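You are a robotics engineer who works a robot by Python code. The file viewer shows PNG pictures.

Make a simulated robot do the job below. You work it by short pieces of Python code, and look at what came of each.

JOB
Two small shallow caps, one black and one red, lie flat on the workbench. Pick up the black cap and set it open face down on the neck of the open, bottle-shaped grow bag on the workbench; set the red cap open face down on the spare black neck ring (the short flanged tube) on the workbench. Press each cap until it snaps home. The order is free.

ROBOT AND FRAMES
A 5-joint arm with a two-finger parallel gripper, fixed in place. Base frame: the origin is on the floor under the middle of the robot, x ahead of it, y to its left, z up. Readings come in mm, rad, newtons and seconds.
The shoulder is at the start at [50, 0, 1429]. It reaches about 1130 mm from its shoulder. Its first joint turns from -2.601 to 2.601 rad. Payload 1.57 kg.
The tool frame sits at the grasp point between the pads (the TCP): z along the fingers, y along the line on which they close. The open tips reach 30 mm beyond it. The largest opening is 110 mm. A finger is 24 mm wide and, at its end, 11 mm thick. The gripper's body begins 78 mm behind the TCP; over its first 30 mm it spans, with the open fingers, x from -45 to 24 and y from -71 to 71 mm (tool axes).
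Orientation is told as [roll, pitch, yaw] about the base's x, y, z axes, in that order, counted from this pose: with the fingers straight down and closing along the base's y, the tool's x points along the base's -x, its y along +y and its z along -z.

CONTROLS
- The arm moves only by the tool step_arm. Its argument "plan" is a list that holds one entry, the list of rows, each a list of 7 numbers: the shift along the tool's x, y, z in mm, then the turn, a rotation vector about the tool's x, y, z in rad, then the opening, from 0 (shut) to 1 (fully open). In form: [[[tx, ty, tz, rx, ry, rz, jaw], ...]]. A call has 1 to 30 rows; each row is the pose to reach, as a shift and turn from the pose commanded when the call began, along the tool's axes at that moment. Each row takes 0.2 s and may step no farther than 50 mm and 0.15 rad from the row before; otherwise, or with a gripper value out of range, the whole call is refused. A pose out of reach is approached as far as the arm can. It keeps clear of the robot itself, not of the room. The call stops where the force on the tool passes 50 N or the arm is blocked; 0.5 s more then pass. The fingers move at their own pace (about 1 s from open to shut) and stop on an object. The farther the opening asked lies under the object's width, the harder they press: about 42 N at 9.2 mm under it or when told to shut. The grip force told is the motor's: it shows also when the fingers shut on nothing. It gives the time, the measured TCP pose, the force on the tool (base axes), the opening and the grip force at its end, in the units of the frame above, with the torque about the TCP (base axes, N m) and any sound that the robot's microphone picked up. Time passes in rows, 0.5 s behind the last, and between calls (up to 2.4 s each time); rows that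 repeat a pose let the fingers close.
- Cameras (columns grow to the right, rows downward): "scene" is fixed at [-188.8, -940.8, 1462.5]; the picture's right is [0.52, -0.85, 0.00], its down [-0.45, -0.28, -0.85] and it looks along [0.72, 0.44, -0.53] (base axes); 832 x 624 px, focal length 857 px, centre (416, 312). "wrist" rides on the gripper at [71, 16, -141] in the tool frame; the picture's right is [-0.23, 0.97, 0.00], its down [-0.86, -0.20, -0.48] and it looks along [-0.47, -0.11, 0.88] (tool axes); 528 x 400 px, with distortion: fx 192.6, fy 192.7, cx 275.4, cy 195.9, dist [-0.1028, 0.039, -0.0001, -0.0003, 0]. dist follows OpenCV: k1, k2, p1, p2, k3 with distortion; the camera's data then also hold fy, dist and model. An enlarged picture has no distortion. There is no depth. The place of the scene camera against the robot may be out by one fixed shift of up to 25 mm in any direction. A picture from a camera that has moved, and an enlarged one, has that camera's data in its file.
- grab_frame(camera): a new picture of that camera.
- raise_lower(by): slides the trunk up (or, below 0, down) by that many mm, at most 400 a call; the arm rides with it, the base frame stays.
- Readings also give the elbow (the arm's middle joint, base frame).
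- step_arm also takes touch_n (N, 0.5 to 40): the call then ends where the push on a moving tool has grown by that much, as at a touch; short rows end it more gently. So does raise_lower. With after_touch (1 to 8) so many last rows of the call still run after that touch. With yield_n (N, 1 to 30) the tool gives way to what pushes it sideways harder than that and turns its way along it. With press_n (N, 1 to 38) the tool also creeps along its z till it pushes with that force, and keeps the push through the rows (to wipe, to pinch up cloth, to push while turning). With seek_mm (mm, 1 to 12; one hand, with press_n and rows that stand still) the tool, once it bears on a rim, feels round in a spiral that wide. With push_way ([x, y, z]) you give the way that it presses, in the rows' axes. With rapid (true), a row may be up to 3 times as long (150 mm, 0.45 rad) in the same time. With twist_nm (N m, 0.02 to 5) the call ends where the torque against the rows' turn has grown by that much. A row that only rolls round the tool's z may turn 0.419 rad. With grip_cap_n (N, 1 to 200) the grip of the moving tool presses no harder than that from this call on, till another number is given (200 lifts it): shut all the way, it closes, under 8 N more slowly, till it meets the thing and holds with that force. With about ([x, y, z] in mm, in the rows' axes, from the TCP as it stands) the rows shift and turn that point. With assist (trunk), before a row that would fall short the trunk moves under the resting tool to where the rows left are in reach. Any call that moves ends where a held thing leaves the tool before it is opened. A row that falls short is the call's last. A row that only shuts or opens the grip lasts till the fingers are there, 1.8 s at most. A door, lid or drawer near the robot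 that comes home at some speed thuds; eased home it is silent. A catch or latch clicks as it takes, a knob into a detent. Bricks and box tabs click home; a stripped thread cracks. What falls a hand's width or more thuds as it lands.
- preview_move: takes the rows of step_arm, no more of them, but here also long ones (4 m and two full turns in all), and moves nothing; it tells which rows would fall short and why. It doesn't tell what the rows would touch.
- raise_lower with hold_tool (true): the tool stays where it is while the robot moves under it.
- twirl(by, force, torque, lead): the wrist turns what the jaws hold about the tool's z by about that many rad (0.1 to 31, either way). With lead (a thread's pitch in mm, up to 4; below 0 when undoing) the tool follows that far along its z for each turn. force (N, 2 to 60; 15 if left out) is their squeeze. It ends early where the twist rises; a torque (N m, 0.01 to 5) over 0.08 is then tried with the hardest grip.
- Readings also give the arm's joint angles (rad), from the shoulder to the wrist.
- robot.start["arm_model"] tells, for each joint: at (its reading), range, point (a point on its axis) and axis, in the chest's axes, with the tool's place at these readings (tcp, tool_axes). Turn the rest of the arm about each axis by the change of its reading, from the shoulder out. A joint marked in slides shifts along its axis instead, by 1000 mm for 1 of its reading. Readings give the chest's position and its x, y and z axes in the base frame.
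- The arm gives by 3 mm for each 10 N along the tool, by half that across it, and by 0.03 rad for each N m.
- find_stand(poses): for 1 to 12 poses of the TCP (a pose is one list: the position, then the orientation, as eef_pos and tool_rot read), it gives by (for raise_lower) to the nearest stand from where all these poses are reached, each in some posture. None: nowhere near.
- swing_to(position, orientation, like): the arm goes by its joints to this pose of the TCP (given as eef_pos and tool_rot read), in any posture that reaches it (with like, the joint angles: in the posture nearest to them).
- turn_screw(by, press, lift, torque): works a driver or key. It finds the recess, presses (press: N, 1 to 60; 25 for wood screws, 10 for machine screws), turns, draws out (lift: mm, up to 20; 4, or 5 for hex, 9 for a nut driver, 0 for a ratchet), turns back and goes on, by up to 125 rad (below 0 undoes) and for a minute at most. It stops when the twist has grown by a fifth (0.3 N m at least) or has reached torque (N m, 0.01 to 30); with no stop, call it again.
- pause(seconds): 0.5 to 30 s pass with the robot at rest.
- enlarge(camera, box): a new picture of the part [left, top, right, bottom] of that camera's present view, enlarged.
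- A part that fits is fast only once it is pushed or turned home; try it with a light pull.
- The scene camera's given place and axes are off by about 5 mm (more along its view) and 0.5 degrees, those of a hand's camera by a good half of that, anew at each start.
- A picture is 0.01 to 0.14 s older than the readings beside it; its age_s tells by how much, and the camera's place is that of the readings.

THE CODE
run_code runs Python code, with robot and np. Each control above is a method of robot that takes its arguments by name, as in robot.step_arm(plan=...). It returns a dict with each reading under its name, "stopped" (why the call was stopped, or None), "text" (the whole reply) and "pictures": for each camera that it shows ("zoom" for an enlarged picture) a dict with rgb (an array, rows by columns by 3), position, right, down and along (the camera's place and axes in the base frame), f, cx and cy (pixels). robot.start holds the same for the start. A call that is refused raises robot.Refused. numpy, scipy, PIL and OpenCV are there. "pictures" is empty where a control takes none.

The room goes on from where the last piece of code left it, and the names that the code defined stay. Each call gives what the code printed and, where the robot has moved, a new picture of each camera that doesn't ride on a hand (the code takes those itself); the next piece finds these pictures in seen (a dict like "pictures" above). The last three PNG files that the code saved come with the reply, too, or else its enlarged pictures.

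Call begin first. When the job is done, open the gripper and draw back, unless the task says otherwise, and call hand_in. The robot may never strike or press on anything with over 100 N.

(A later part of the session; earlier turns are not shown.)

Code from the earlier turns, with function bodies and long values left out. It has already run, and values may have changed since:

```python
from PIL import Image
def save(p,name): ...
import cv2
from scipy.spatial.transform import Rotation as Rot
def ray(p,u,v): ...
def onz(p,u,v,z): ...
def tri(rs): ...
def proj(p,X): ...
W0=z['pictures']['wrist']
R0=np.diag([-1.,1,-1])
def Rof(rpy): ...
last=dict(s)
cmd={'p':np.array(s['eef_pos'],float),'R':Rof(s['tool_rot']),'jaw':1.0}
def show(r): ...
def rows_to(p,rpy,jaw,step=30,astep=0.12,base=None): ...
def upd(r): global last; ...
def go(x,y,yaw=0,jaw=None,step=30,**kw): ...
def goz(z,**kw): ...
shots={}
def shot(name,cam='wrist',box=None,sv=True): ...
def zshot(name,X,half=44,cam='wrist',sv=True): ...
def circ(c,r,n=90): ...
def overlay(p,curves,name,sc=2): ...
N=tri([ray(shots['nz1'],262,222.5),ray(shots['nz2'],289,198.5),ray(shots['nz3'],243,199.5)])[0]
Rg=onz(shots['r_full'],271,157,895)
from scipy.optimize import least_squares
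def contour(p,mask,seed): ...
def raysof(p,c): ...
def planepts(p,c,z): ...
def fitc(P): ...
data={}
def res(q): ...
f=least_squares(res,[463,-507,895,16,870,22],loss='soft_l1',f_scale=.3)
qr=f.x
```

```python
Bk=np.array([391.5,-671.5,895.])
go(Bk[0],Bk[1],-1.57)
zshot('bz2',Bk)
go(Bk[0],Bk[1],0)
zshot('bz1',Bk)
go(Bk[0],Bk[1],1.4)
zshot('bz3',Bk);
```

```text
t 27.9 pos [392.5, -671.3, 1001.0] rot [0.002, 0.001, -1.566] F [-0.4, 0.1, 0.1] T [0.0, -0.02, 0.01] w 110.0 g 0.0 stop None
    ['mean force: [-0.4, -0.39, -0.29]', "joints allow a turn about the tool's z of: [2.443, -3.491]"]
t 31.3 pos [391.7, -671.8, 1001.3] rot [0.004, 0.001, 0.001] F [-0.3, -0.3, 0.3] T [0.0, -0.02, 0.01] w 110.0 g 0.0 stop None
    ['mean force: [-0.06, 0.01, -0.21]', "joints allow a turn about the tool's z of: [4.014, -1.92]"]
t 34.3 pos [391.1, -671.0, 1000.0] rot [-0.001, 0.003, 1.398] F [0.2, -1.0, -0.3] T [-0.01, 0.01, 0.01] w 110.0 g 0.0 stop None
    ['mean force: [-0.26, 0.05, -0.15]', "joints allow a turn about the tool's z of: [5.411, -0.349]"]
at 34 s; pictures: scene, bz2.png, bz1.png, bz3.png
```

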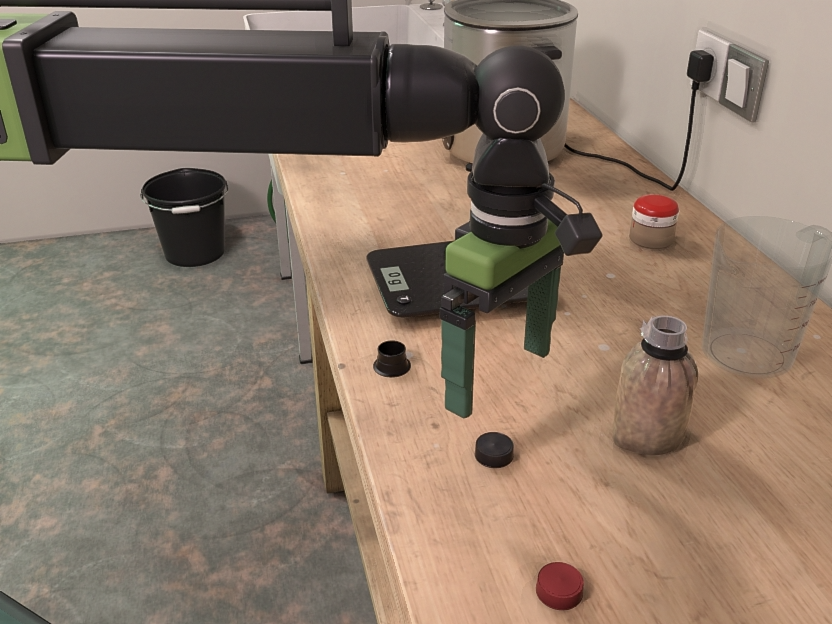

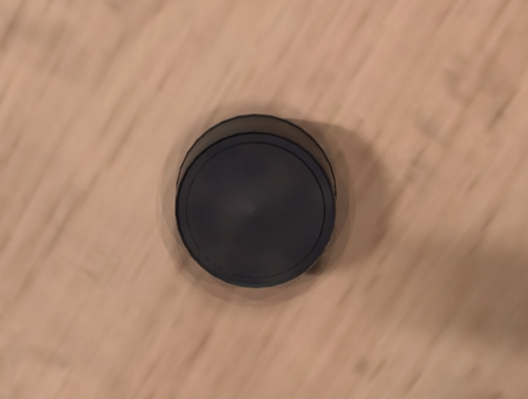

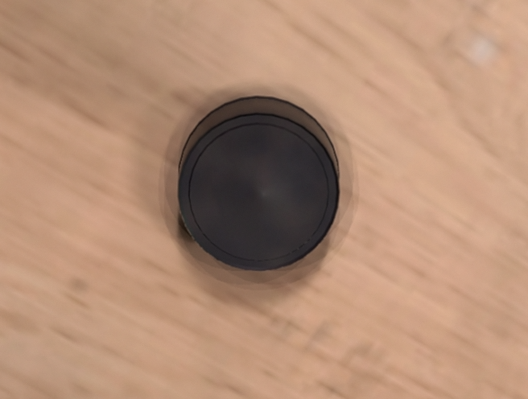

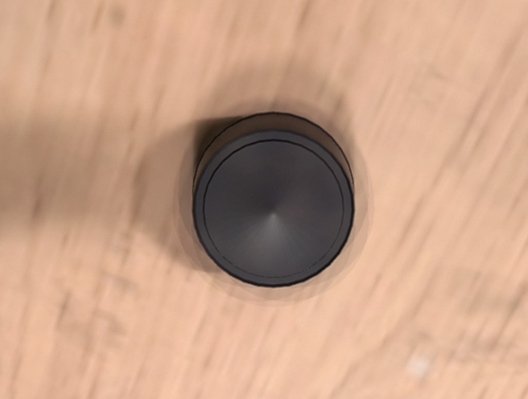

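```python
def fitcap(names,mk,q0):
    data={}
    for n in names:
        p=shots[n]; data[n]=contour(p,mk(p['rgb'].astype(float)),(264,200))
    def res(q):
        out=[]
        for n,c in data.items():
            p=shots[n]
            a=np.linalg.norm(planepts(p,c,q[2])[:,:2]-q[:2],axis=1)-q[3]
            b=np.linalg.norm(planepts(p,c,q[4])[:,:2]-q[:2],axis=1)-q[5]
            out.append(np.minimum(a,b))
        return np.concatenate(out)
    f=least_squares(res,q0,loss='soft_l1',f_scale=.3);print(f.x,np.std(f.fun));return f.x
qb=fitcap(['bz1','bz2','bz3'],lambda g:g[...,0]<95,[392,-671,899,18,885,18])
print(tri([ray(shots['bz2'],255,210),ray(shots['bz1'],258.5,192),ray(shots['bz3'],273,208)]))
Rd=np.array([271,-793,895.])
go(Rd[0],Rd[1],1.4)
zshot('dz3',Rd)
go(Rd[0],Rd[1],0)
zshot('dz1',Rd)
go(Rd[0],Rd[1],-1.57)
zshot('dz2',Rd);
qd=fitcap(['dz1','dz2','dz3'],lambda g:g[...,1]<0.55*g[...,0],[271,-793,899,18,885,18])
```

```text
[ 389.35323114 -671.60694152  900.85929123   17.76284119  887.0101915
   18.39444099] 0.8200586159507235
(array([ 388.95602019, -671.33446044,  899.17117517]), [np.float64(0.1697248457960691), np.float64(0.970247928122727), np.float64(0.9226894149736641)])
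t 36.1 pos [268.9, -792.6, 1001.2] rot [0.0, 0.002, 1.399] F [-0.6, -0.2, 0.1] T [0.02, 0.04, -0.01] w 110.0 g 0.1 stop None
    ['mean force: [-0.19, -0.74, -0.25]', "joints allow a turn about the tool's z of: [0.0, 0.0]"]
t 39.0 pos [272.6, -793.0, 1002.0] rot [0.004, 0.004, 0.001] F [-0.6, -0.4, -0.3] T [-0.01, 0.01, 0.0] w 110.0 g 0.0 stop None
    ['mean force: [-0.02, -0.12, 0.22]', "joints allow a turn about the tool's z of: [4.189, -1.571]"]
t 42.3 pos [272.0, -795.3, 999.5] rot [0.002, 0.001, -1.57] F [0.0, -0.5, -0.6] T [0.01, 0.0, 0.0] w 110.0 g 0.0 stop None
    ['mean force: [-0.07, -0.02, -0.04]', "joints allow a turn about the tool's z of: [2.618, -3.142]"]
[ 269.55505518 -791.63766765  897.27564902   17.86208777  884.06450127
   18.35485184] 0.33105864803151186
at 42 s; pictures: scene, dz3.png, dz1.png, dz2.png
```

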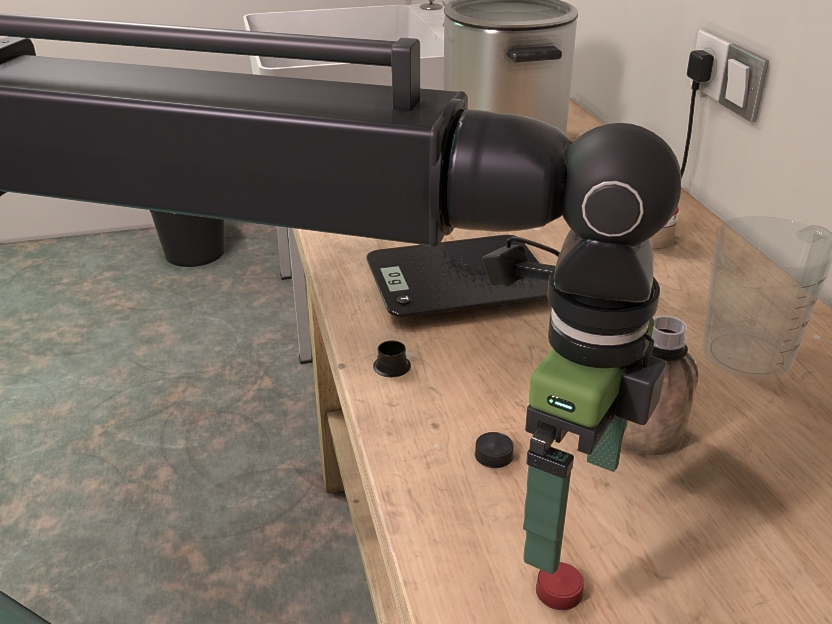

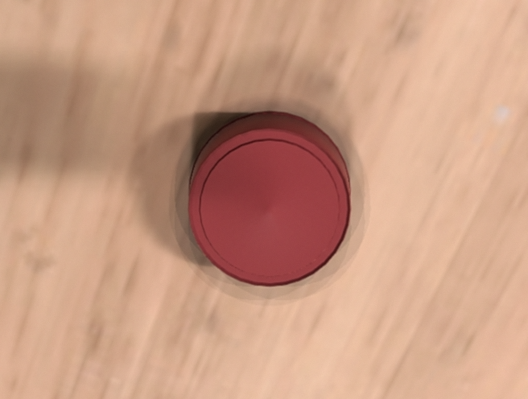

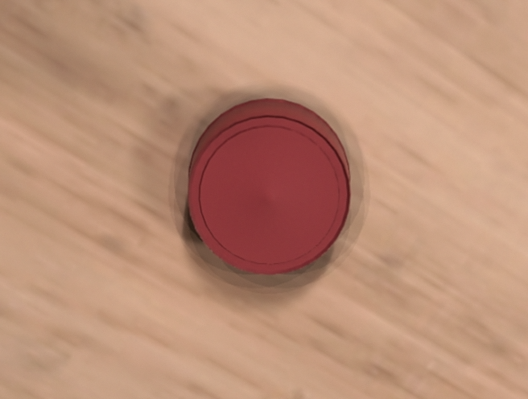

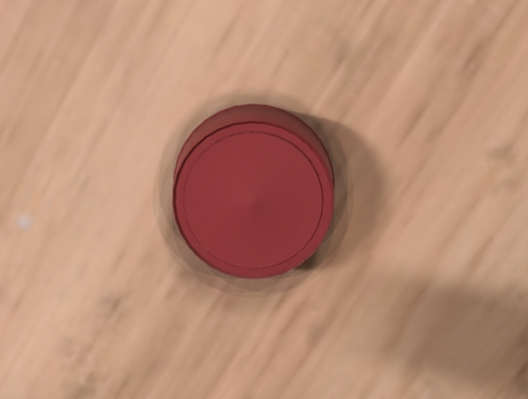

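```python
class Tr: pass
T=Tr()
def tr_reset():
    T.p=np.array(last['eef_pos'],float);T.R=Rof(last['tool_rot']);T.vp=0.5;T.vr=1.0
def tr_meas():
    k=T.vp/(T.vp+0.4);T.p=T.p+k*(np.array(last['eef_pos'])-T.p);T.vp*=1-k
    k=T.vr/(T.vr+1.0);T.R=Rot.from_rotvec(k*Rot.from_matrix(Rof(last['tool_rot'])@T.R.T).as_rotvec()).as_matrix()@T.R;T.vr*=1-k
def rpyof(R): return Rot.from_matrix(R@R0).as_euler('xyz')
def mv(x,y,yaw=None,jaw=None,rp=(0,0),step=25,hold=2,meas=True,**kw):
    if jaw is None: jaw=cmd['jaw']
    if yaw is None: yaw=cmd['yaw']
    cmd['jaw']=jaw;cmd['yaw']=yaw
    tgt=np.array([x,y,T.p[2]]);rpy=[rp[0],rp[1],yaw]
    rows=rows_to(tgt,rpy,jaw,step=step,base=(T.p,T.R));rows+=[rows[-1]]*hold
    d=np.linalg.norm(tgt-T.p)
    r=upd(robot.step_arm(plan=[rows],**kw))
    T.p=tgt;T.R=Rof(rpy);T.vp+=0.01+(0.0015*d)**2;T.vr+=0.02
    if meas: tr_meas()
    print('   est',T.p.round(2),rpyof(T.R).round(4));return r
def mz(z=None,by=None,meas=True,**kw):
    if by is None: by=z-T.p[2]
    r=upd(robot.raise_lower(by=float(by),**kw))
    T.p=T.p+[0,0,by];T.vp+=0.01
    if r['stopped'] or abs(T.p[2]-r['eef_pos'][2])>2.5 and meas: T.p[2]=r['eef_pos'][2]
    if meas: tr_meas()
    print('   est',T.p.round(2),rpyof(T.R).round(4));return r
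tr_reset()
mv(269.6,-791.6,0,jaw=0.55)
mz(960)
mv(269.6,-791.6)
mz(935)
mv(269.6,-791.6)
zshot('g1',[269.6,-791.6,898],half=66)
zshot('g2',[269.6,-791.6,905],half=70,cam='scene');
```

```text
t 45.6 pos [268.9, -791.5, 1000.7] rot [-0.001, 0.001, -0.001] F [0.7, 0.6, 0.8] T [0.02, 0.03, 0.01] w 60.0 g 0.0 stop None
    ['mean force: [-0.11, -0.05, 0.04]', "joints allow a turn about the tool's z of: [4.189, -1.571]"]
   est [ 269.21 -791.54 1000.17] [-0.0005  0.0005 -0.0005]
t 46.8 pos [268.9, -789.6, 960.4] rot [-0.001, 0.001, -0.002] F [0.0, 0.0, 0.1] T [0.0, -0.02, 0.01] w 60.0 g 0.0 stop None
   est [ 269.09 -790.83  960.15] [-0.0007  0.0007 -0.001 ]
t 47.4 pos [269.5, -790.4, 959.2] rot [-0.001, 0.001, -0.002] F [-0.1, -0.2, 0.5] T [0.01, 0.0, 0.03] w 60.0 g 0.1 stop None
    ['mean force: [-0.21, 0.51, -0.01]', "joints allow a turn about the tool's z of: [4.189, -1.571]"]
   est [ 269.57 -791.26  959.88] [-0.0003  0.0003 -0.0005]
t 48.3 pos [269.7, -790.1, 935.1] rot [-0.001, 0.001, -0.002] F [0.4, -0.4, -0.1] T [0.0, -0.01, -0.02] w 60.0 g 0.1 stop None
   est [ 269.6  -790.99  935.02] [-0.0004  0.0004 -0.0008]
t 48.9 pos [269.7, -790.1, 935.6] rot [-0.001, 0.001, -0.002] F [-0.2, 0.0, 0.5] T [-0.02, 0.01, -0.01] w 60.0 g 0.1 stop None
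    ['mean force: [-0.01, 0.45, 0.45]', "joints allow a turn about the tool's z of: [4.189, -1.571]"]
   est [ 269.62 -791.29  935.14] [-0.0002  0.0002 -0.0004]
Traceback (most recent call last):
  File "code14", line 35, in <module>
    zshot('g2',[269.6,-791.6,905],half=70,cam='scene');
    ~~~~~^^^^^^^^^^^^^^^^^^^^^^^^^^^^^^^^^^^^^^^^^^^^^
  File "code7", line 6, in zshot
    return shot(name,cam,[round(u-half),round(v-hh),round(u+half),round(v+hh)],sv)
  File "code5", line 15, in shot
    r=robot.grab_frame(camera=cam) if box is None else robot.enlarge(camera=cam,box=[int(b) for b in box])
                                                       ~~~~~~~~~~~~~^^^^^^^^^^^^^^^^^^^^^^^^^^^^^^^^^^^^^^
Refused: 640 is not a number from 0 to 624
at 49 s; pictures: scene, g1.png
```

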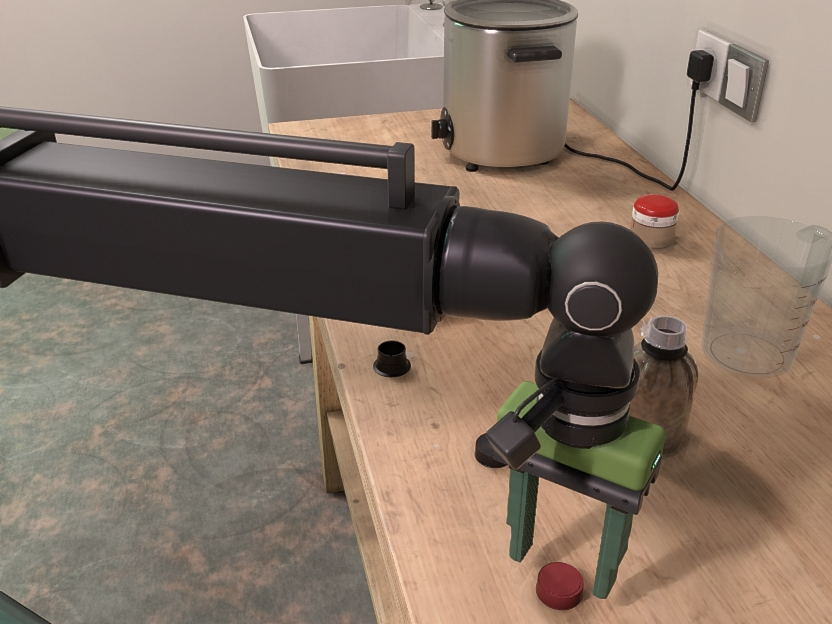

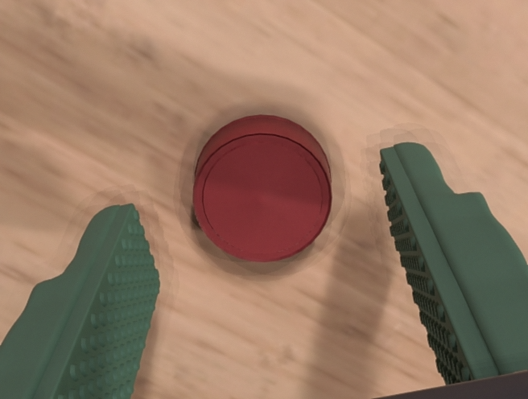

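```python
def zshot(name,X,half=44,cam='wrist',sv=True):
    p=shot('_tmp',cam,sv=False)
    H,W=p['rgb'].shape[:2]
    u,v=proj(p,X)[0]; hh=half*H/W
    u=min(max(u,half+1),W-half-1);v=min(max(v,hh+1),H-hh-1)
    return shot(name,cam,[round(u-half),round(v-hh),round(u+half),round(v+hh)],sv)
mz(922,touch_n=3)
for i in range(14):
    r=mz(by=-1.0,touch_n=3)
    if r['ft_force'][2]>2 or r['stopped']: break
print(robot.pause(seconds=0.5)['text'])
zshot('g2',[269.6,-791.6,905],half=70,cam='scene');
```

```text
t 50.2 pos [269.1, -792.7, 922.3] rot [-0.001, 0.001, -0.002] F [0.0, 0.0, 0.9] T [-0.01, -0.01, 0.02] w 60.0 g 0.1 stop None
   est [ 269.52 -791.56  922.06] [-0.0003  0.0003 -0.0006]
t 50.9 pos [270.1, -791.2, 920.2] rot [-0.001, 0.001, -0.002] F [-0.7, 0.8, -0.3] T [0.01, -0.03, -0.03] w 60.0 g 0.0 stop None
   est [ 269.62 -791.49  920.91] [-0.0004  0.0004 -0.0008]
t 51.6 pos [268.9, -792.3, 919.2] rot [-0.001, 0.001, -0.002] F [0.2, -0.1, -0.3] T [0.02, -0.02, -0.01] w 60.0 g 0.0 stop None
   est [ 269.5  -791.63  919.79] [-0.0005  0.0005 -0.001 ]
t 52.3 pos [268.6, -791.1, 917.8] rot [-0.001, 0.001, -0.002] F [0.2, -0.3, -0.3] T [-0.01, 0.01, -0.01] w 60.0 g 0.0 stop None
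   est [ 269.36 -791.54  918.63] [-0.0005  0.0005 -0.0011]
t 52.8 pos [268.5, -791.1, 917.9] rot [-0.001, 0.001, -0.002] F [0.1, -1.2, 0.4] T [0.01, 0.03, 0.0] w 60.0 g 0.2 stop None
   est [ 269.22 -791.47  917.67] [-0.0006  0.0006 -0.0012]
t 53.3 pos [268.3, -792.8, 917.6] rot [-0.001, 0.001, -0.002] F [-0.1, 0.9, 0.1] T [0.0, -0.01, -0.01] w 60.0 g 0.1 stop None
   est [ 269.08 -791.68  916.81] [-0.0006  0.0006 -0.0012]
t 53.8 pos [270.7, -792.2, 915.7] rot [-0.001, 0.001, -0.002] F [0.7, 0.0, 0.0] T [0.0, 0.01, 0.01] w 60.0 g 0.0 stop None
   est [ 269.33 -791.76  915.8 ] [-0.0006  0.0006 -0.0013]
t 54.4 pos [269.5, -790.7, 915.2] rot [-0.001, 0.001, -0.002] F [0.1, 0.8, 0.0] T [-0.05, 0.0, -0.01] w 60.0 g 0.1 stop None
   est [ 269.35 -791.6   914.86] [-0.0007  0.0007 -0.0013]
t 55.0 pos [269.4, -793.5, 912.7] rot [-0.001, 0.001, -0.002] F [0.5, 0.1, -0.2] T [0.03, 0.0, -0.01] w 60.0 g 0.1 stop None
   est [ 269.36 -791.88  913.68] [-0.0007  0.0007 -0.0014]
t 55.6 pos [269.9, -792.2, 912.5] rot [-0.001, 0.001, -0.002] F [-0.1, -0.4, 0.9] T [0.01, -0.01, -0.06] w 60.0 g 0.1 stop None
   est [ 269.44 -791.93  912.66] [-0.0007  0.0007 -0.0014]
t 56.2 pos [269.6, -792.5, 910.2] rot [-0.001, 0.001, -0.002] F [0.5, 0.3, 0.2] T [-0.03, -0.01, 0.04] w 60.0 g 0.0 stop None
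   est [ 269.46 -792.01  911.44] [-0.0007  0.0007 -0.0015]
t 56.9 pos [268.9, -792.4, 910.4] rot [-0.001, 0.001, -0.002] F [-0.1, 0.1, -0.3] T [0.0, 0.02, -0.03] w 60.0 g 0.0 stop None
   est [ 269.38 -792.07  910.44] [-0.0007  0.0007 -0.0015]
t 58.0 pos [269.2, -792.1, 909.9] rot [-0.001, 0.0, -0.002] F [1.6, -2.2, 8.5] T [0.06, -0.03, -0.01] w 60.0 g 0.1 stop the force on the tool changed by as much as was asked; the commanded pose is now the measured one
    ['stopped: the force on the tool changed by as much as was asked; the commanded pose is now the measured one']
   est [ 269.35 -792.07  909.9 ] [-0.0008  0.0007 -0.0015]
clock: 58.5
eef_pos: [269.2, -792.1, 909.9]
tool_rot: [-0.001, 0.0, -0.002]
ft_force: [-0.7, -1.4, 9.1]
mean force: [0.57, -1.51, 9.22]
wrist_torque: [0.03, -0.04, -0.03]
width: 60.0
gripper_force: 0.1
joint angles: [1.3, 0.0, 0.0, 0.302, 0.0, -1.571, -1.299]
elbow: [241.4, -695.5, 1150.8]
trunk travel left (down, up): [-643.0, 327.0]
chest position: [0.3, 0.2, 1147.9]
chest axes: [[1.0, 0.0, 0.0004], [0.0, 1.0, -0.0005], [-0.0004, 0.0005, 1.0]]
at 58 s; pictures: scene, g2.png
```

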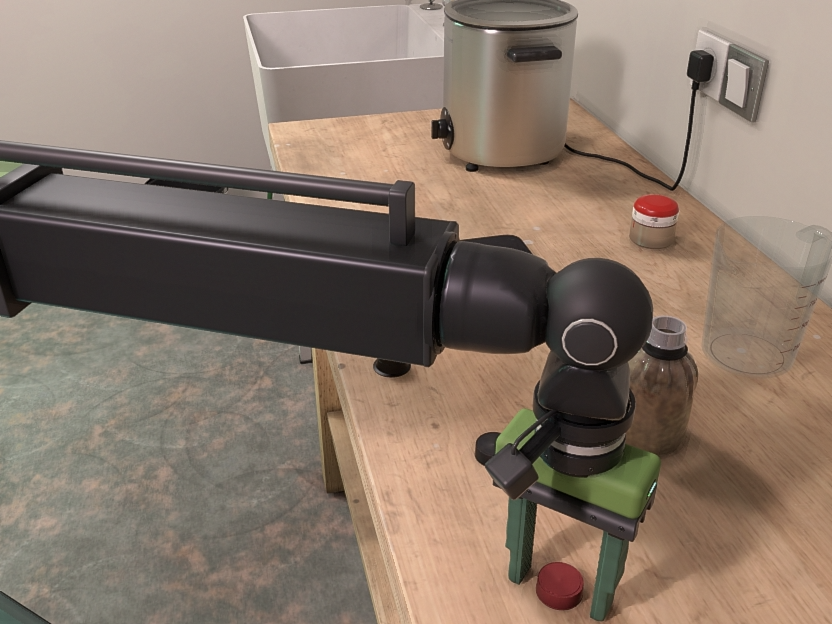

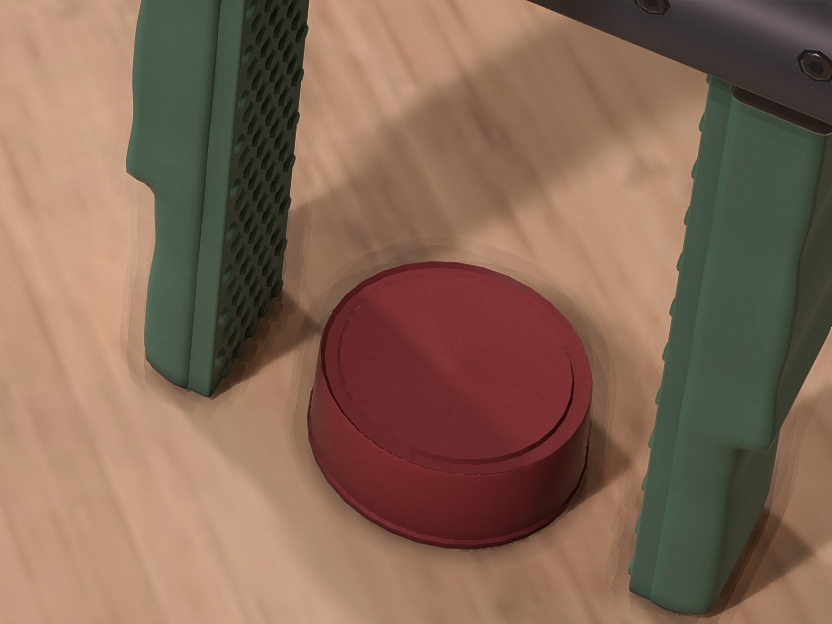

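```python
mz(912)
zshot('g0',[269.6,-791.6,890],half=44)
def jaw(j,n=3,**kw):
    cmd['jaw']=j
    return upd(robot.step_arm(plan=[[[0,0,0,0,0,0,j]]*n],**kw))
jaw(0.40,2)
jaw(0.0,5,grip_cap_n=20)
jaw(0.0,3,grip_cap_n=200)
zshot('g1',[269.6,-791.6,890],half=44)
mz(960)
zshot('g2',T.p-[0,0,25],half=44)
zshot('g3',T.p-[0,0,25],half=70,cam='scene');
```

```text
t 59.1 pos [269.1, -791.5, 912.9] rot [-0.001, 0.001, -0.002] F [0.6, -0.3, 0.2] T [-0.02, 0.02, 0.0] w 60.2 g 0.2 stop None
   est [ 269.32 -791.99  912.13] [-0.0008  0.0007 -0.0015]
t 59.8 pos [268.9, -791.5, 912.8] rot [-0.001, 0.001, -0.002] F [-0.2, 0.5, 0.8] T [-0.02, -0.05, -0.01] w 43.9 g 0.0 stop None
    ['mean force: [-0.12, 0.17, 0.07]', "joints allow a turn about the tool's z of: [4.189, -1.571]"]
t 61.4 pos [269.4, -791.9, 912.8] rot [-0.001, 0.0, -0.002] F [0.3, -0.8, -0.5] T [0.03, 0.03, -0.03] w 37.4 g 20.3 stop None
    ['mean force: [0.12, -0.13, -0.15]', "joints allow a turn about the tool's z of: [4.189, -1.571]"]
t 62.1 pos [269.2, -791.9, 912.8] rot [-0.001, 0.0, -0.002] F [-0.2, -0.2, 0.3] T [-0.02, 0.02, 0.0] w 37.4 g 39.5 stop None
    ['mean force: [0.1, 0.0, -0.24]', "joints allow a turn about the tool's z of: [4.189, -1.571]"]
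t 63.2 pos [269.4, -791.5, 960.7] rot [-0.001, 0.0, -0.002] F [0.0, 0.1, -0.5] T [0.02, 0.0, 0.01] w 37.4 g 40.4 stop None
   est [ 269.33 -791.92  960.1 ] [-0.0008  0.0007 -0.0016]
at 63 s; pictures: scene, g1.png, g2.png, g3.png
```

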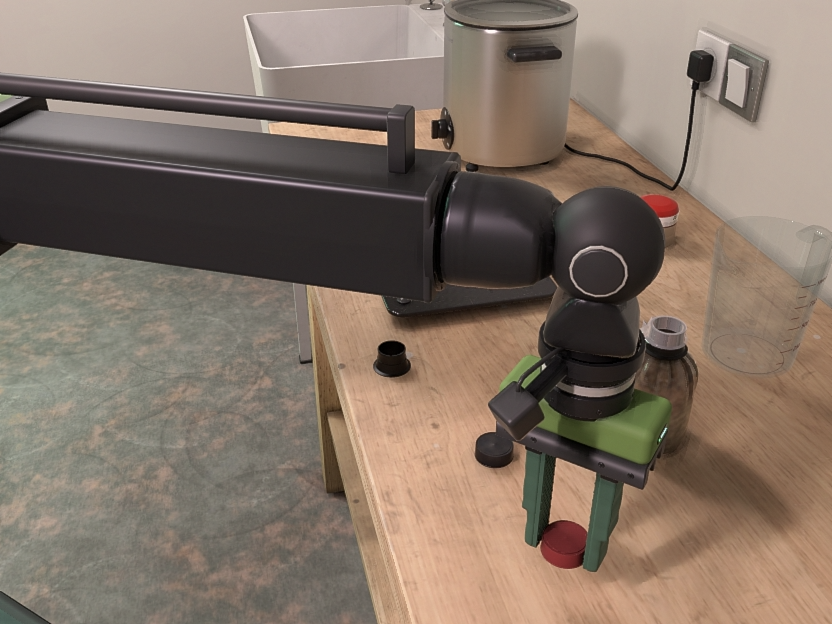

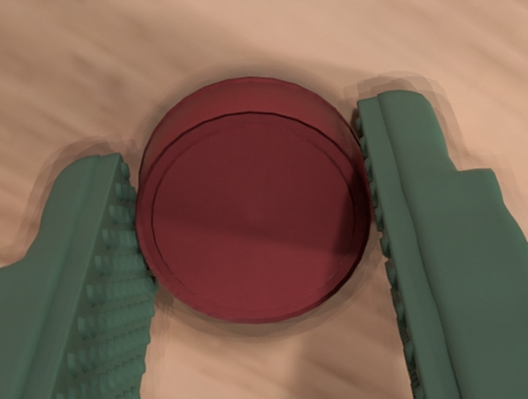

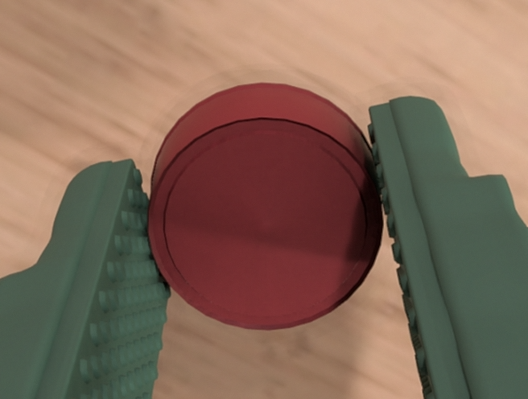

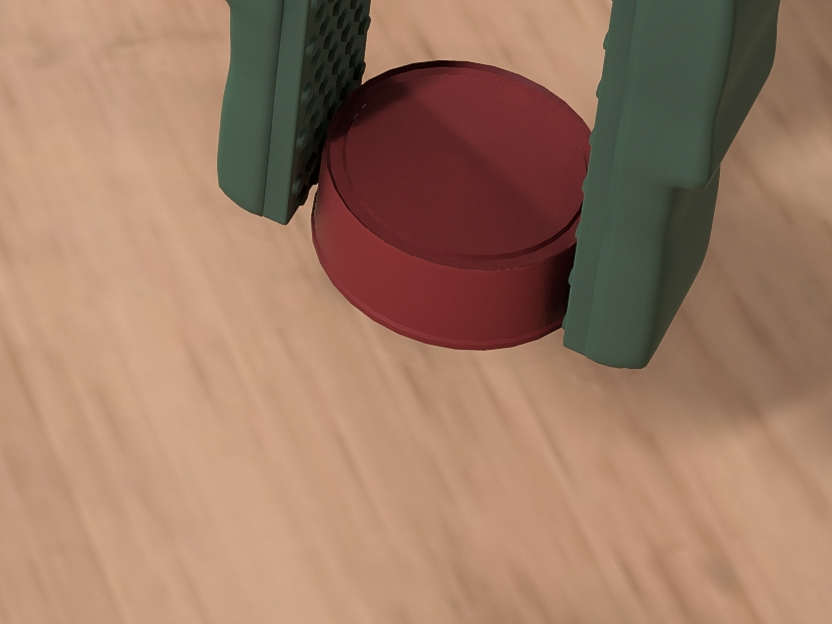

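```python
mv(463.3,-506.5,step=25)
mz(947)
mv(463.3,-506.5)
zshot('h1',T.p-[0,0,35],half=44)
zshot('h2',[463.4,-506.4,912],half=60,cam='scene');
```

```text
t 66.5 pos [463.8, -507.9, 960.8] rot [-0.001, 0.001, -0.002] F [0.5, -0.7, -0.5] T [-0.01, 0.0, -0.02] w 37.4 g 40.4 stop None
    ['mean force: [0.6, 0.81, -0.27]', "joints allow a turn about the tool's z of: [3.84, -2.094]"]
   est [ 463.53 -507.14  960.42] [-0.0001  0.0001 -0.0001]
t 67.3 pos [463.9, -507.9, 945.6] rot [-0.001, 0.0, -0.002] F [-0.8, -0.1, 0.5] T [-0.01, 0.02, 0.0] w 37.4 g 41.0 stop None
   est [ 463.65 -507.39  946.54] [-0.0001  0.0001 -0.0002]
t 67.9 pos [464.3, -505.1, 945.9] rot [-0.001, 0.0, -0.002] F [0.2, 0.7, 0.4] T [0.02, 0.0, -0.01] w 37.4 g 40.9 stop None
    ['mean force: [0.57, -0.05, -0.05]', "joints allow a turn about the tool's z of: [3.84, -2.094]"]
   est [ 463.56 -506.14  946.38] [-0.0001  0.     -0.0001]
at 68 s; pictures: scene, h1.png, h2.png
```

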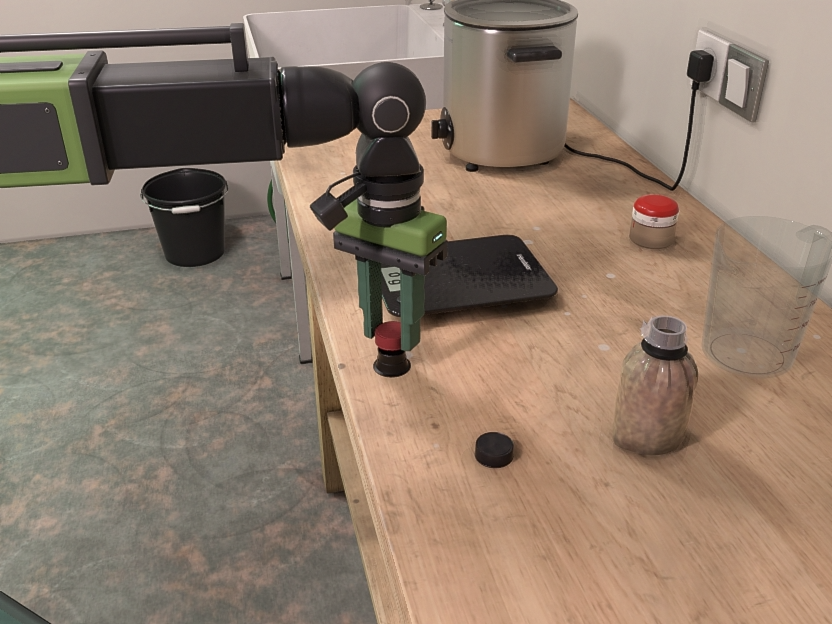

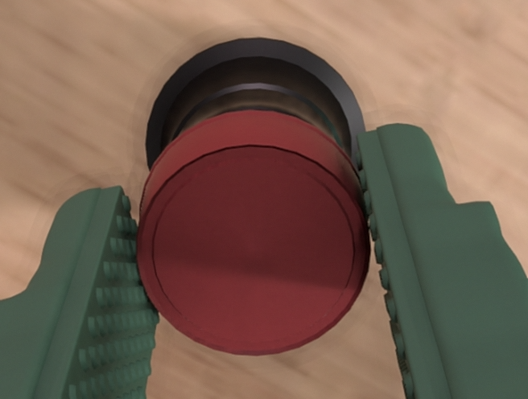

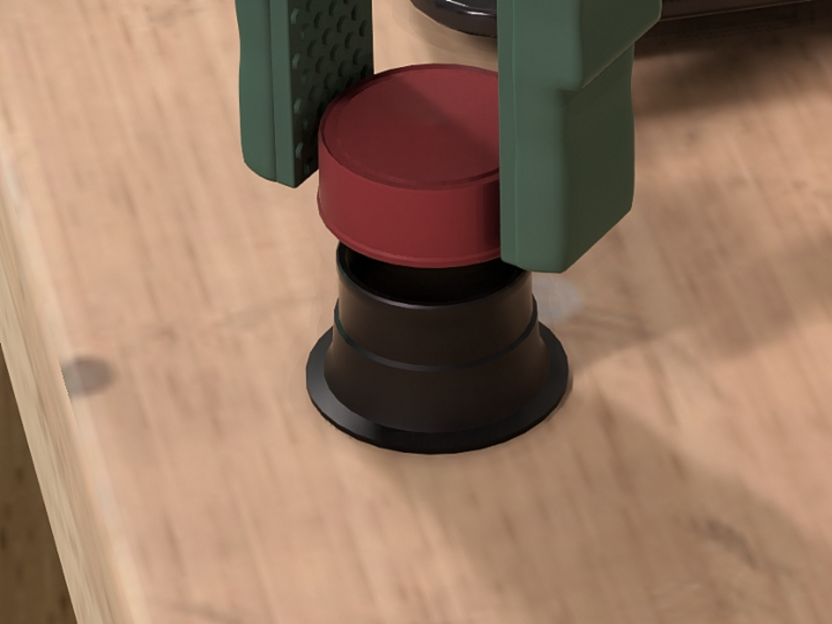

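```python
p=shots['h1'];g=p['rgb'].astype(float)
red=(g[...,1]<0.6*g[...,0])&(g[...,0]>45)
c=contour(p,red,(255,240))
zc=p['tcp'][2]
up=c[c[:,1]<165]; lo=c[c[:,1]>290]
for dz in (0,5):
    print('dz',dz,'cap bottom',fitc(planepts(p,up,zc-32+dz)),'cap top',fitc(planepts(p,lo,zc-32+14+dz)))
dark=(g[...,0]<110)&~red&(g[...,1]<1.15*g[...,0]); dark[140:]=False
c2=contour(p,dark,(255,60)); m=np.array([255,148]); c2=c2[(np.linalg.norm(c2-m,axis=1)>100)&(c2[:,1]<130)]
for dz in (0,5): print('flange',fitc(planepts(p,c2,881+dz)))
print(p['tcp'])
```

```text
dz 0 cap bottom (np.float64(464.20320759039885), np.float64(-508.0327387786736), np.float64(17.98309194754588)) cap top (np.float64(464.86731368635213), np.float64(-507.968995177489), np.float64(17.992672846013374))
dz 5 cap bottom (np.float64(462.1487166300271), np.float64(-507.5341062908642), np.float64(17.46274785183028)) cap top (np.float64(462.6107861773317), np.float64(-507.42840968701415), np.float64(17.426152920133386))
flange (np.float64(469.48257563386653), np.float64(-506.40229983376634), np.float64(25.06935941314788))
flange (np.float64(467.6283564886574), np.float64(-506.0230509316332), np.float64(24.459992388051337))
[ 464.3 -505.1  945.9]
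at 68 s; pictures: none, as the robot has not moved
```

```python
def radial_edges(p,cen,r0,r1,angs,ch=0,sign=1):
    from scipy.ndimage import map_coordinates,gaussian_filter
    g=gaussian_filter(p['rgb'].astype(float)[...,ch],0.8);out=[]
    rs=np.arange(r0,r1,0.25)
    for a in np.radians(angs):
        u=cen[0]+rs*np.cos(a);v=cen[1]-rs*np.sin(a)
        s_=map_coordinates(g,[v-0.5,u-0.5],order=1);i=np.argmax(sign*np.gradient(s_))
        out.append((u[i],v[i]))
    return np.array(out)
e=radial_edges(p,(255,148),100,120,np.arange(20,186,3))
for dz in (0,5): print('flange',np.round(fitc(planepts(p,e,881+dz)),2))
im=np.ascontiguousarray(p['rgb']).copy()
for u,v in e: cv2.circle(im,(int(u),int(v)),1,(0,255,0),-1)
Image.fromarray(im).save('o1.png')
```

```text
flange [ 464.5  -507.4    20.93]
flange [ 462.77 -506.99   20.42]
at 68 s; pictures: o1.png
```

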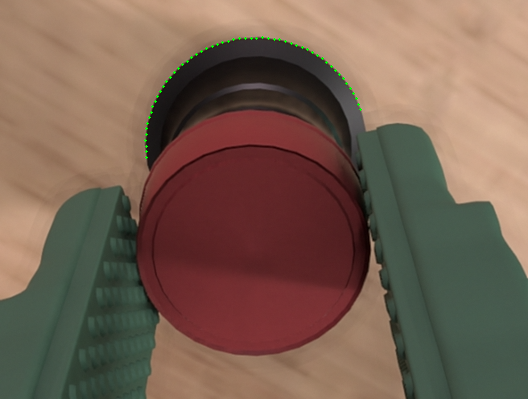

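```python
def brief(r):
    extra=[l for l in r['text'].split('\n') if not any(l.startswith(k) for k in ['clock','eef_pos','tool_rot','ft_force','wrist_torque','width','gripper_force','joint angles','elbow','trunk travel','chest','joints allow'])]
    print('z*',round(T.p[2],1),'pos',r['eef_pos'],'F',r['ft_force'],'T',r['wrist_torque'],'w',r['width'],extra)
def down(d,n,fmax,**kw):
    global last
    for i in range(n):
        r=robot.raise_lower(by=-d,**kw);last=r;T.p[2]-=d;brief(r)
        if r['ft_force'][2]>fmax or r['stopped'] or 'sound' in r['text'] or 'heard' in r['text']: break
    return r
mz(940)
down(1.0,18,3,touch_n=4)
zshot('h1',T.p-[0,0,35],half=44)
zshot('h2',[463.4,-506.4,912],half=60,cam='scene');
```

```text
t 68.6 pos [463.5, -507.0, 940.0] rot [-0.001, 0.0, -0.002] F [0.4, 1.7, -0.7] T [0.03, 0.05, -0.03] w 37.4 g 40.3 stop None
   est [ 463.55 -506.33  940.  ] [-0.0001  0.     -0.0003]
z* 939.0 pos [463.4, -506.5, 938.8] F [0.5, 0.7, 0.0] T [-0.01, -0.01, 0.02] w 37.4 []
z* 938.0 pos [462.6, -507.1, 936.8] F [-0.3, 0.0, 0.2] T [0.02, -0.02, -0.03] w 37.4 []
z* 937.0 pos [463.6, -505.3, 937.8] F [1.0, -0.5, -0.2] T [0.01, 0.01, 0.01] w 37.4 []
z* 936.0 pos [463.6, -505.4, 937.9] F [0.4, 0.6, 0.3] T [-0.01, 0.01, 0.0] w 37.4 []
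z* 935.0 pos [463.0, -505.9, 935.4] F [0.0, -0.6, -0.6] T [0.0, -0.04, 0.01] w 37.4 []
z* 934.0 pos [462.6, -506.9, 933.4] F [0.2, -1.3, 0.0] T [0.02, 0.0, 0.0] w 37.4 []
z* 933.0 pos [463.4, -506.3, 933.1] F [-0.3, 0.8, -0.8] T [-0.02, 0.02, 0.01] w 37.4 []
z* 932.0 pos [463.8, -506.9, 931.6] F [0.1, -0.2, 0.1] T [0.0, -0.01, -0.02] w 37.4 []
z* 931.0 pos [462.8, -507.0, 931.9] F [-0.5, -0.5, 0.3] T [-0.02, 0.05, 0.0] w 37.4 []
z* 930.0 pos [463.1, -507.2, 929.4] F [-0.4, -0.6, -0.3] T [0.01, 0.01, 0.02] w 37.4 []
z* 929.0 pos [463.1, -506.6, 929.8] F [0.6, -0.2, 0.2] T [0.05, 0.02, -0.03] w 37.4 []
z* 928.0 pos [463.5, -507.5, 928.5] F [0.1, 0.5, -0.5] T [0.02, -0.02, 0.02] w 37.4 []
z* 927.0 pos [463.7, -507.1, 927.6] F [-0.4, -1.0, -0.4] T [-0.01, -0.02, 0.02] w 37.4 []
z* 926.0 pos [463.7, -506.5, 925.9] F [0.2, -0.3, 0.2] T [-0.03, 0.03, -0.07] w 37.4 []
z* 925.0 pos [463.8, -506.4, 926.0] F [1.0, -0.1, -0.6] T [-0.01, -0.01, -0.02] w 37.4 []
z* 924.0 pos [463.2, -506.4, 925.8] F [0.2, -1.3, 4.2] T [-0.07, 0.01, 0.0] w 37.4 ['heard: snap', 'stopped: the force on the tool changed by as much as was asked; the commanded pose is now the measured one']
at 79 s; pictures: scene, h1.png, h2.png
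```

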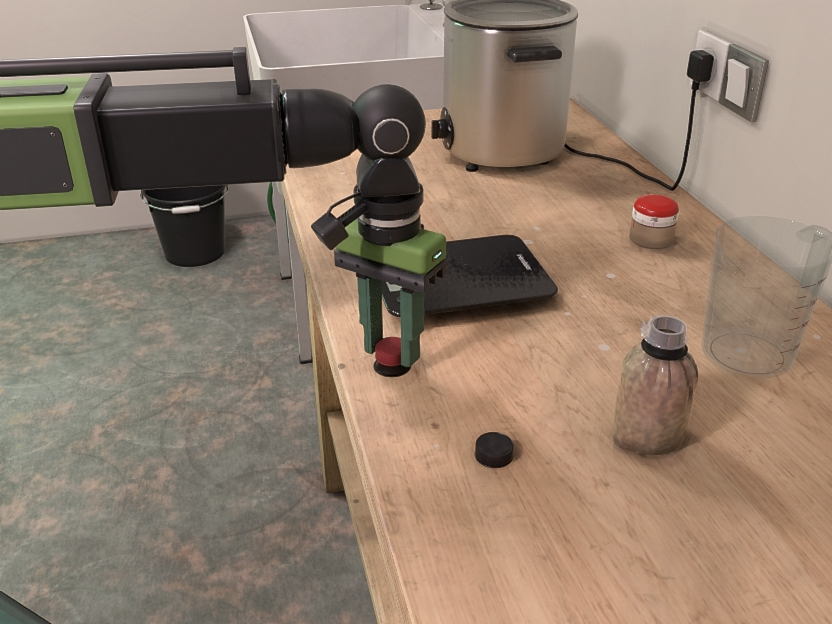

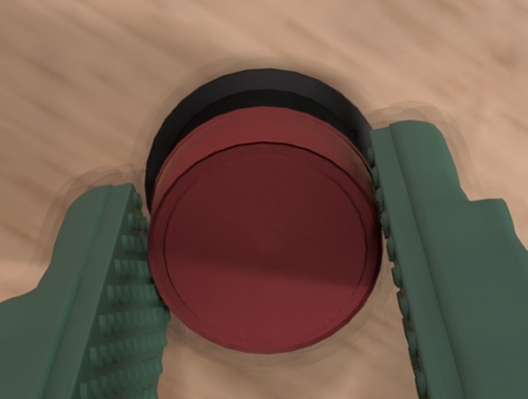

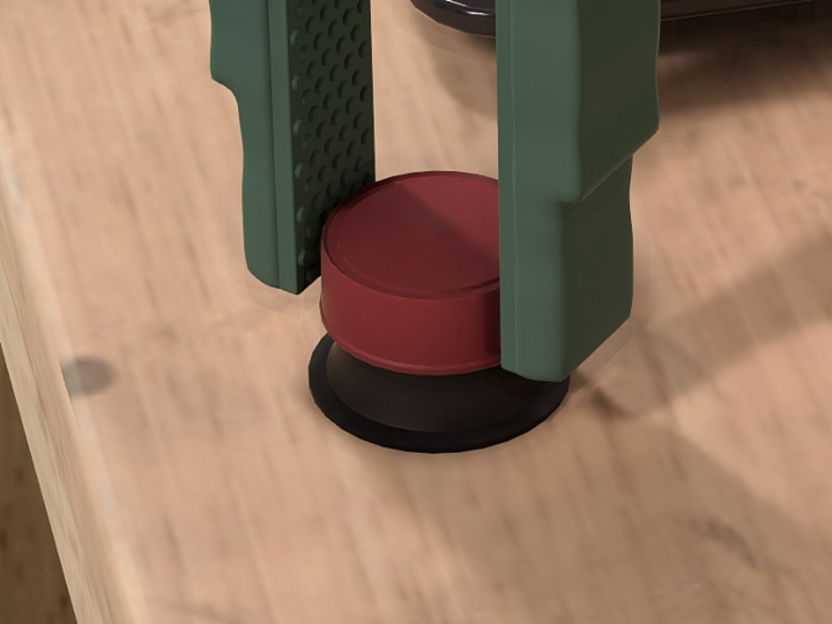

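```python
T.p[2]=925.2
down(0.5,8,16)
zshot('h2',[463.4,-506.4,912],half=60,cam='scene')
mz(931)
zshot('h3',[463.4,-506.4,912],half=60,cam='scene');
```

```text
z* 924.7 pos [463.2, -506.4, 925.8] F [0.7, -1.4, 5.6] T [-0.03, -0.01, 0.0] w 37.4 []
z* 924.2 pos [463.4, -506.6, 924.1] F [-0.6, -2.2, 15.7] T [-0.08, 0.0, -0.02] w 37.4 []
z* 923.7 pos [463.4, -506.5, 924.1] F [-0.1, -2.6, 18.6] T [-0.05, 0.02, 0.0] w 37.4 []
t 81.4 pos [463.2, -506.7, 931.5] rot [-0.001, 0.001, -0.002] F [0.6, 0.7, -1.2] T [0.04, 0.02, 0.01] w 37.4 g 40.4 stop None
   est [ 463.48 -506.4   931.1 ] [-0.0002  0.0001 -0.0004]
at 81 s; pictures: scene, h2.png, h3.png
```

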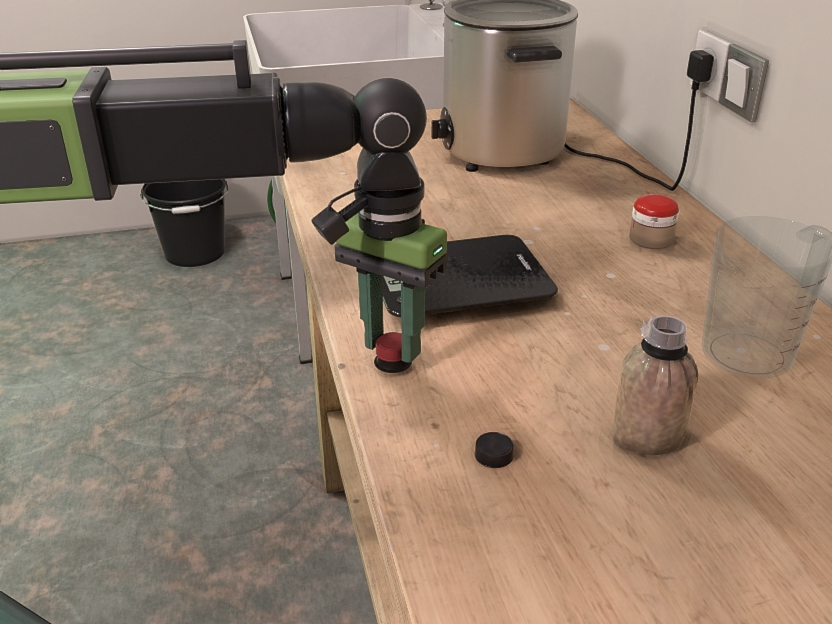

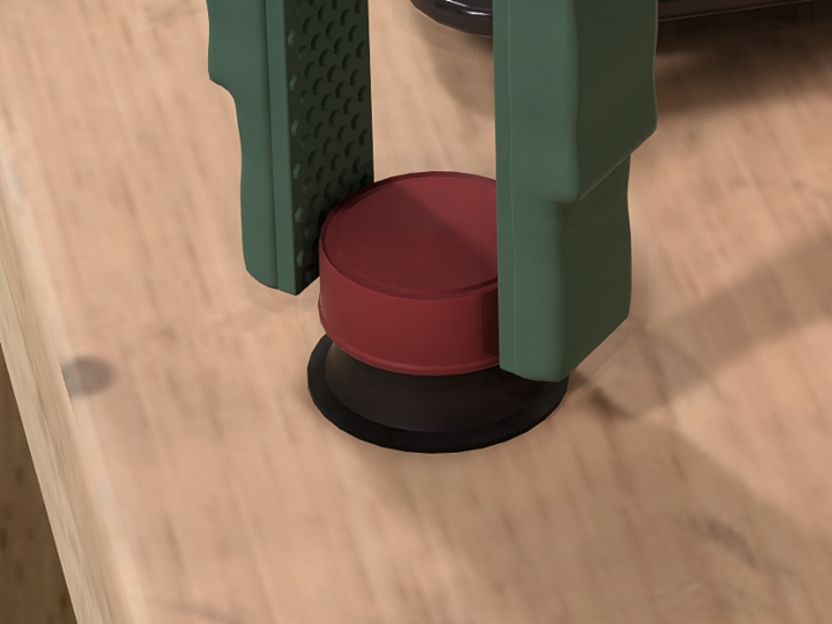

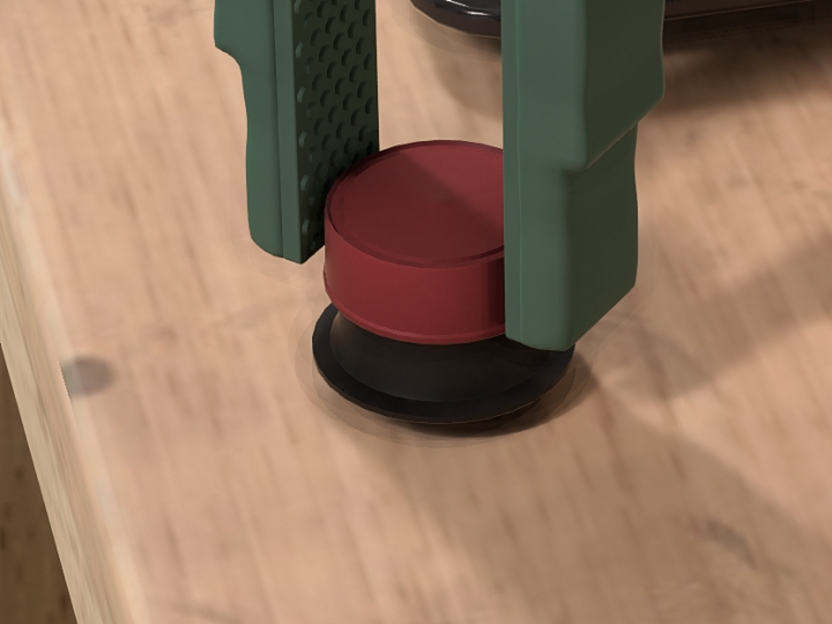

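```python
mz(927)
down(0.5,8,1.5)
jaw(0.55,4)
mz(1000)
zshot('h2',[463.4,-506.4,912],half=60,cam='scene')
for a,b,c in [((328,333),(438,173),None),((402,250),(345,62),(205,336)),((388,309),(393,70),(138,286))]:
    rs=[ray(shots['nz1'],*a),ray(shots['nz2'],*b)]+([ray(shots['nz3'],*c)] if c else [])
    X,e=tri(rs);print((X-N).round(1),np.round(e,1))
```

```text
t 82.1 pos [464.2, -507.0, 927.5] rot [-0.001, 0.001, -0.002] F [0.3, 0.5, 0.1] T [-0.05, 0.01, 0.01] w 37.4 g 40.7 stop None
   est [ 463.61 -506.51  927.09] [-0.0002  0.0001 -0.0005]
z* 926.6 pos [464.5, -506.6, 927.6] F [-0.7, -0.3, -0.6] T [0.01, -0.02, -0.02] w 37.4 []
z* 926.1 pos [463.2, -505.5, 925.0] F [-0.2, -0.7, -0.1] T [0.02, -0.01, -0.01] w 37.4 []
z* 925.6 pos [463.2, -505.6, 925.0] F [0.3, 0.2, -0.4] T [-0.03, 0.02, 0.05] w 37.4 []
z* 925.1 pos [463.1, -505.4, 924.6] F [1.6, -0.4, 9.7] T [-0.04, -0.04, -0.01] w 37.4 []
t 85.8 pos [464.3, -506.7, 925.2] rot [-0.003, 0.0, -0.002] F [1.0, 0.3, 0.6] T [0.02, -0.03, 0.02] w 60.2 g 0.1 stop None
    ['mean force: [0.07, -0.12, 1.82]', "joints allow a turn about the tool's z of: [3.84, -2.094]"]
t 87.1 pos [465.4, -507.7, 1000.1] rot [-0.003, 0.0, -0.002] F [0.7, 0.2, -0.4] T [0.0, 0.01, -0.04] w 60.2 g 0.1 stop None
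   est [ 463.92 -506.71 1000.02] [-0.0004  0.0001 -0.0006]
[ 33.3   4.9 -14.4] [0.2 0.2]
[16.8 25.  -9.7] [0.8 9.2 9.9]
[ 33.7  15.7 -36. ] [ 6.1 12.4  9.1]
at 87 s; pictures: scene, h2.png
```

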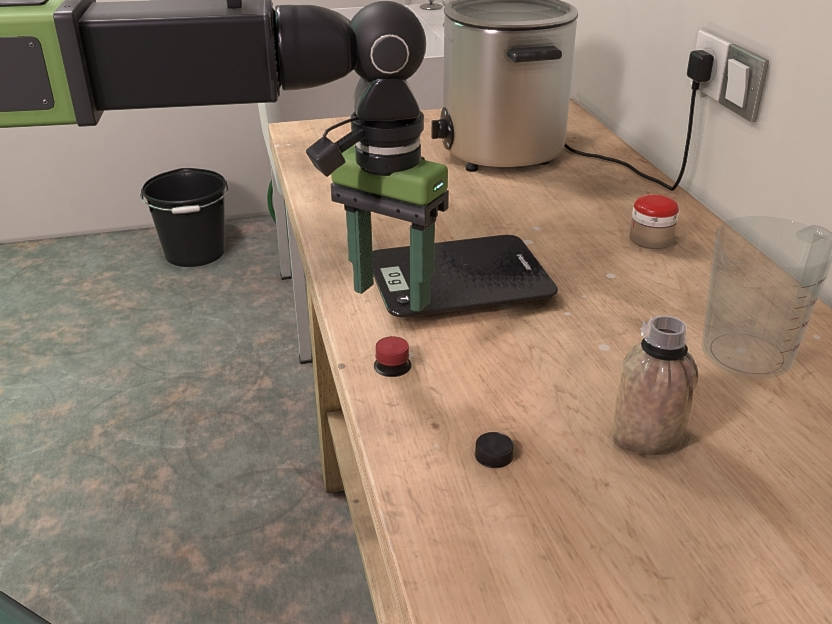

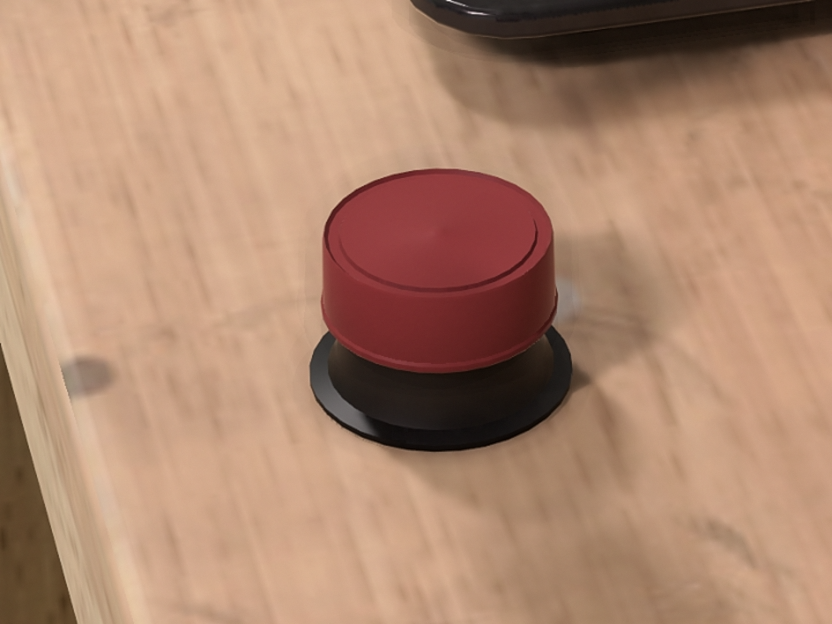

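```python
yawB=float(np.arctan2(N[1],N[0]-50.3));ur=np.array([np.cos(yawB),np.sin(yawB)]);print(yawB)
G=np.array([389.2,-671.5])-5.5*ur
mv(G[0],G[1],yawB,jaw=0.55)
mz(945)
mv(G[0],G[1])
mz(920,touch_n=4)
zshot('g0',[389.2,-671.5,890],half=55)
zshot('g3',[389.2,-671.5,900],half=60,cam='scene');
```

```text
-1.0595542892007812
t 89.4 pos [387.7, -666.6, 999.0] rot [0.005, 0.002, -1.062] F [-0.5, 0.1, 0.6] T [-0.02, 0.01, -0.07] w 60.2 g 0.0 stop None
    ['mean force: [-0.41, -0.88, 0.18]', "joints allow a turn about the tool's z of: [2.967, -2.967]"]
   est [ 386.83 -666.68  999.74] [ 4.0000e-04  1.0000e-04 -1.0597e+00]
t 90.7 pos [387.4, -665.8, 946.6] rot [0.003, 0.002, -1.06] F [0.0, 0.6, -0.6] T [-0.02, -0.01, -0.02] w 60.2 g 0.0 stop None
   est [ 386.96 -666.47  945.37] [ 5.0000e-04  3.0000e-04 -1.0597e+00]
t 91.3 pos [387.3, -665.8, 946.6] rot [0.003, 0.002, -1.06] F [0.1, 0.2, 0.1] T [0.0, 0.01, -0.04] w 60.2 g 0.0 stop None
    ['mean force: [-0.31, -0.71, -0.02]', "joints allow a turn about the tool's z of: [2.967, -2.967]"]
   est [ 386.67 -666.52  945.62] [ 2.0000e-04  2.0000e-04 -1.0596e+00]
t 93.5 pos [386.6, -665.5, 919.1] rot [0.003, 0.002, -1.06] F [0.8, 0.4, 1.1] T [0.01, 0.01, 0.03] w 60.2 g 0.0 stop None
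   est [ 386.66 -666.33  919.83] [ 4.0000e-04  3.0000e-04 -1.0596e+00]
at 93 s; pictures: scene, g0.png, g3.png
```

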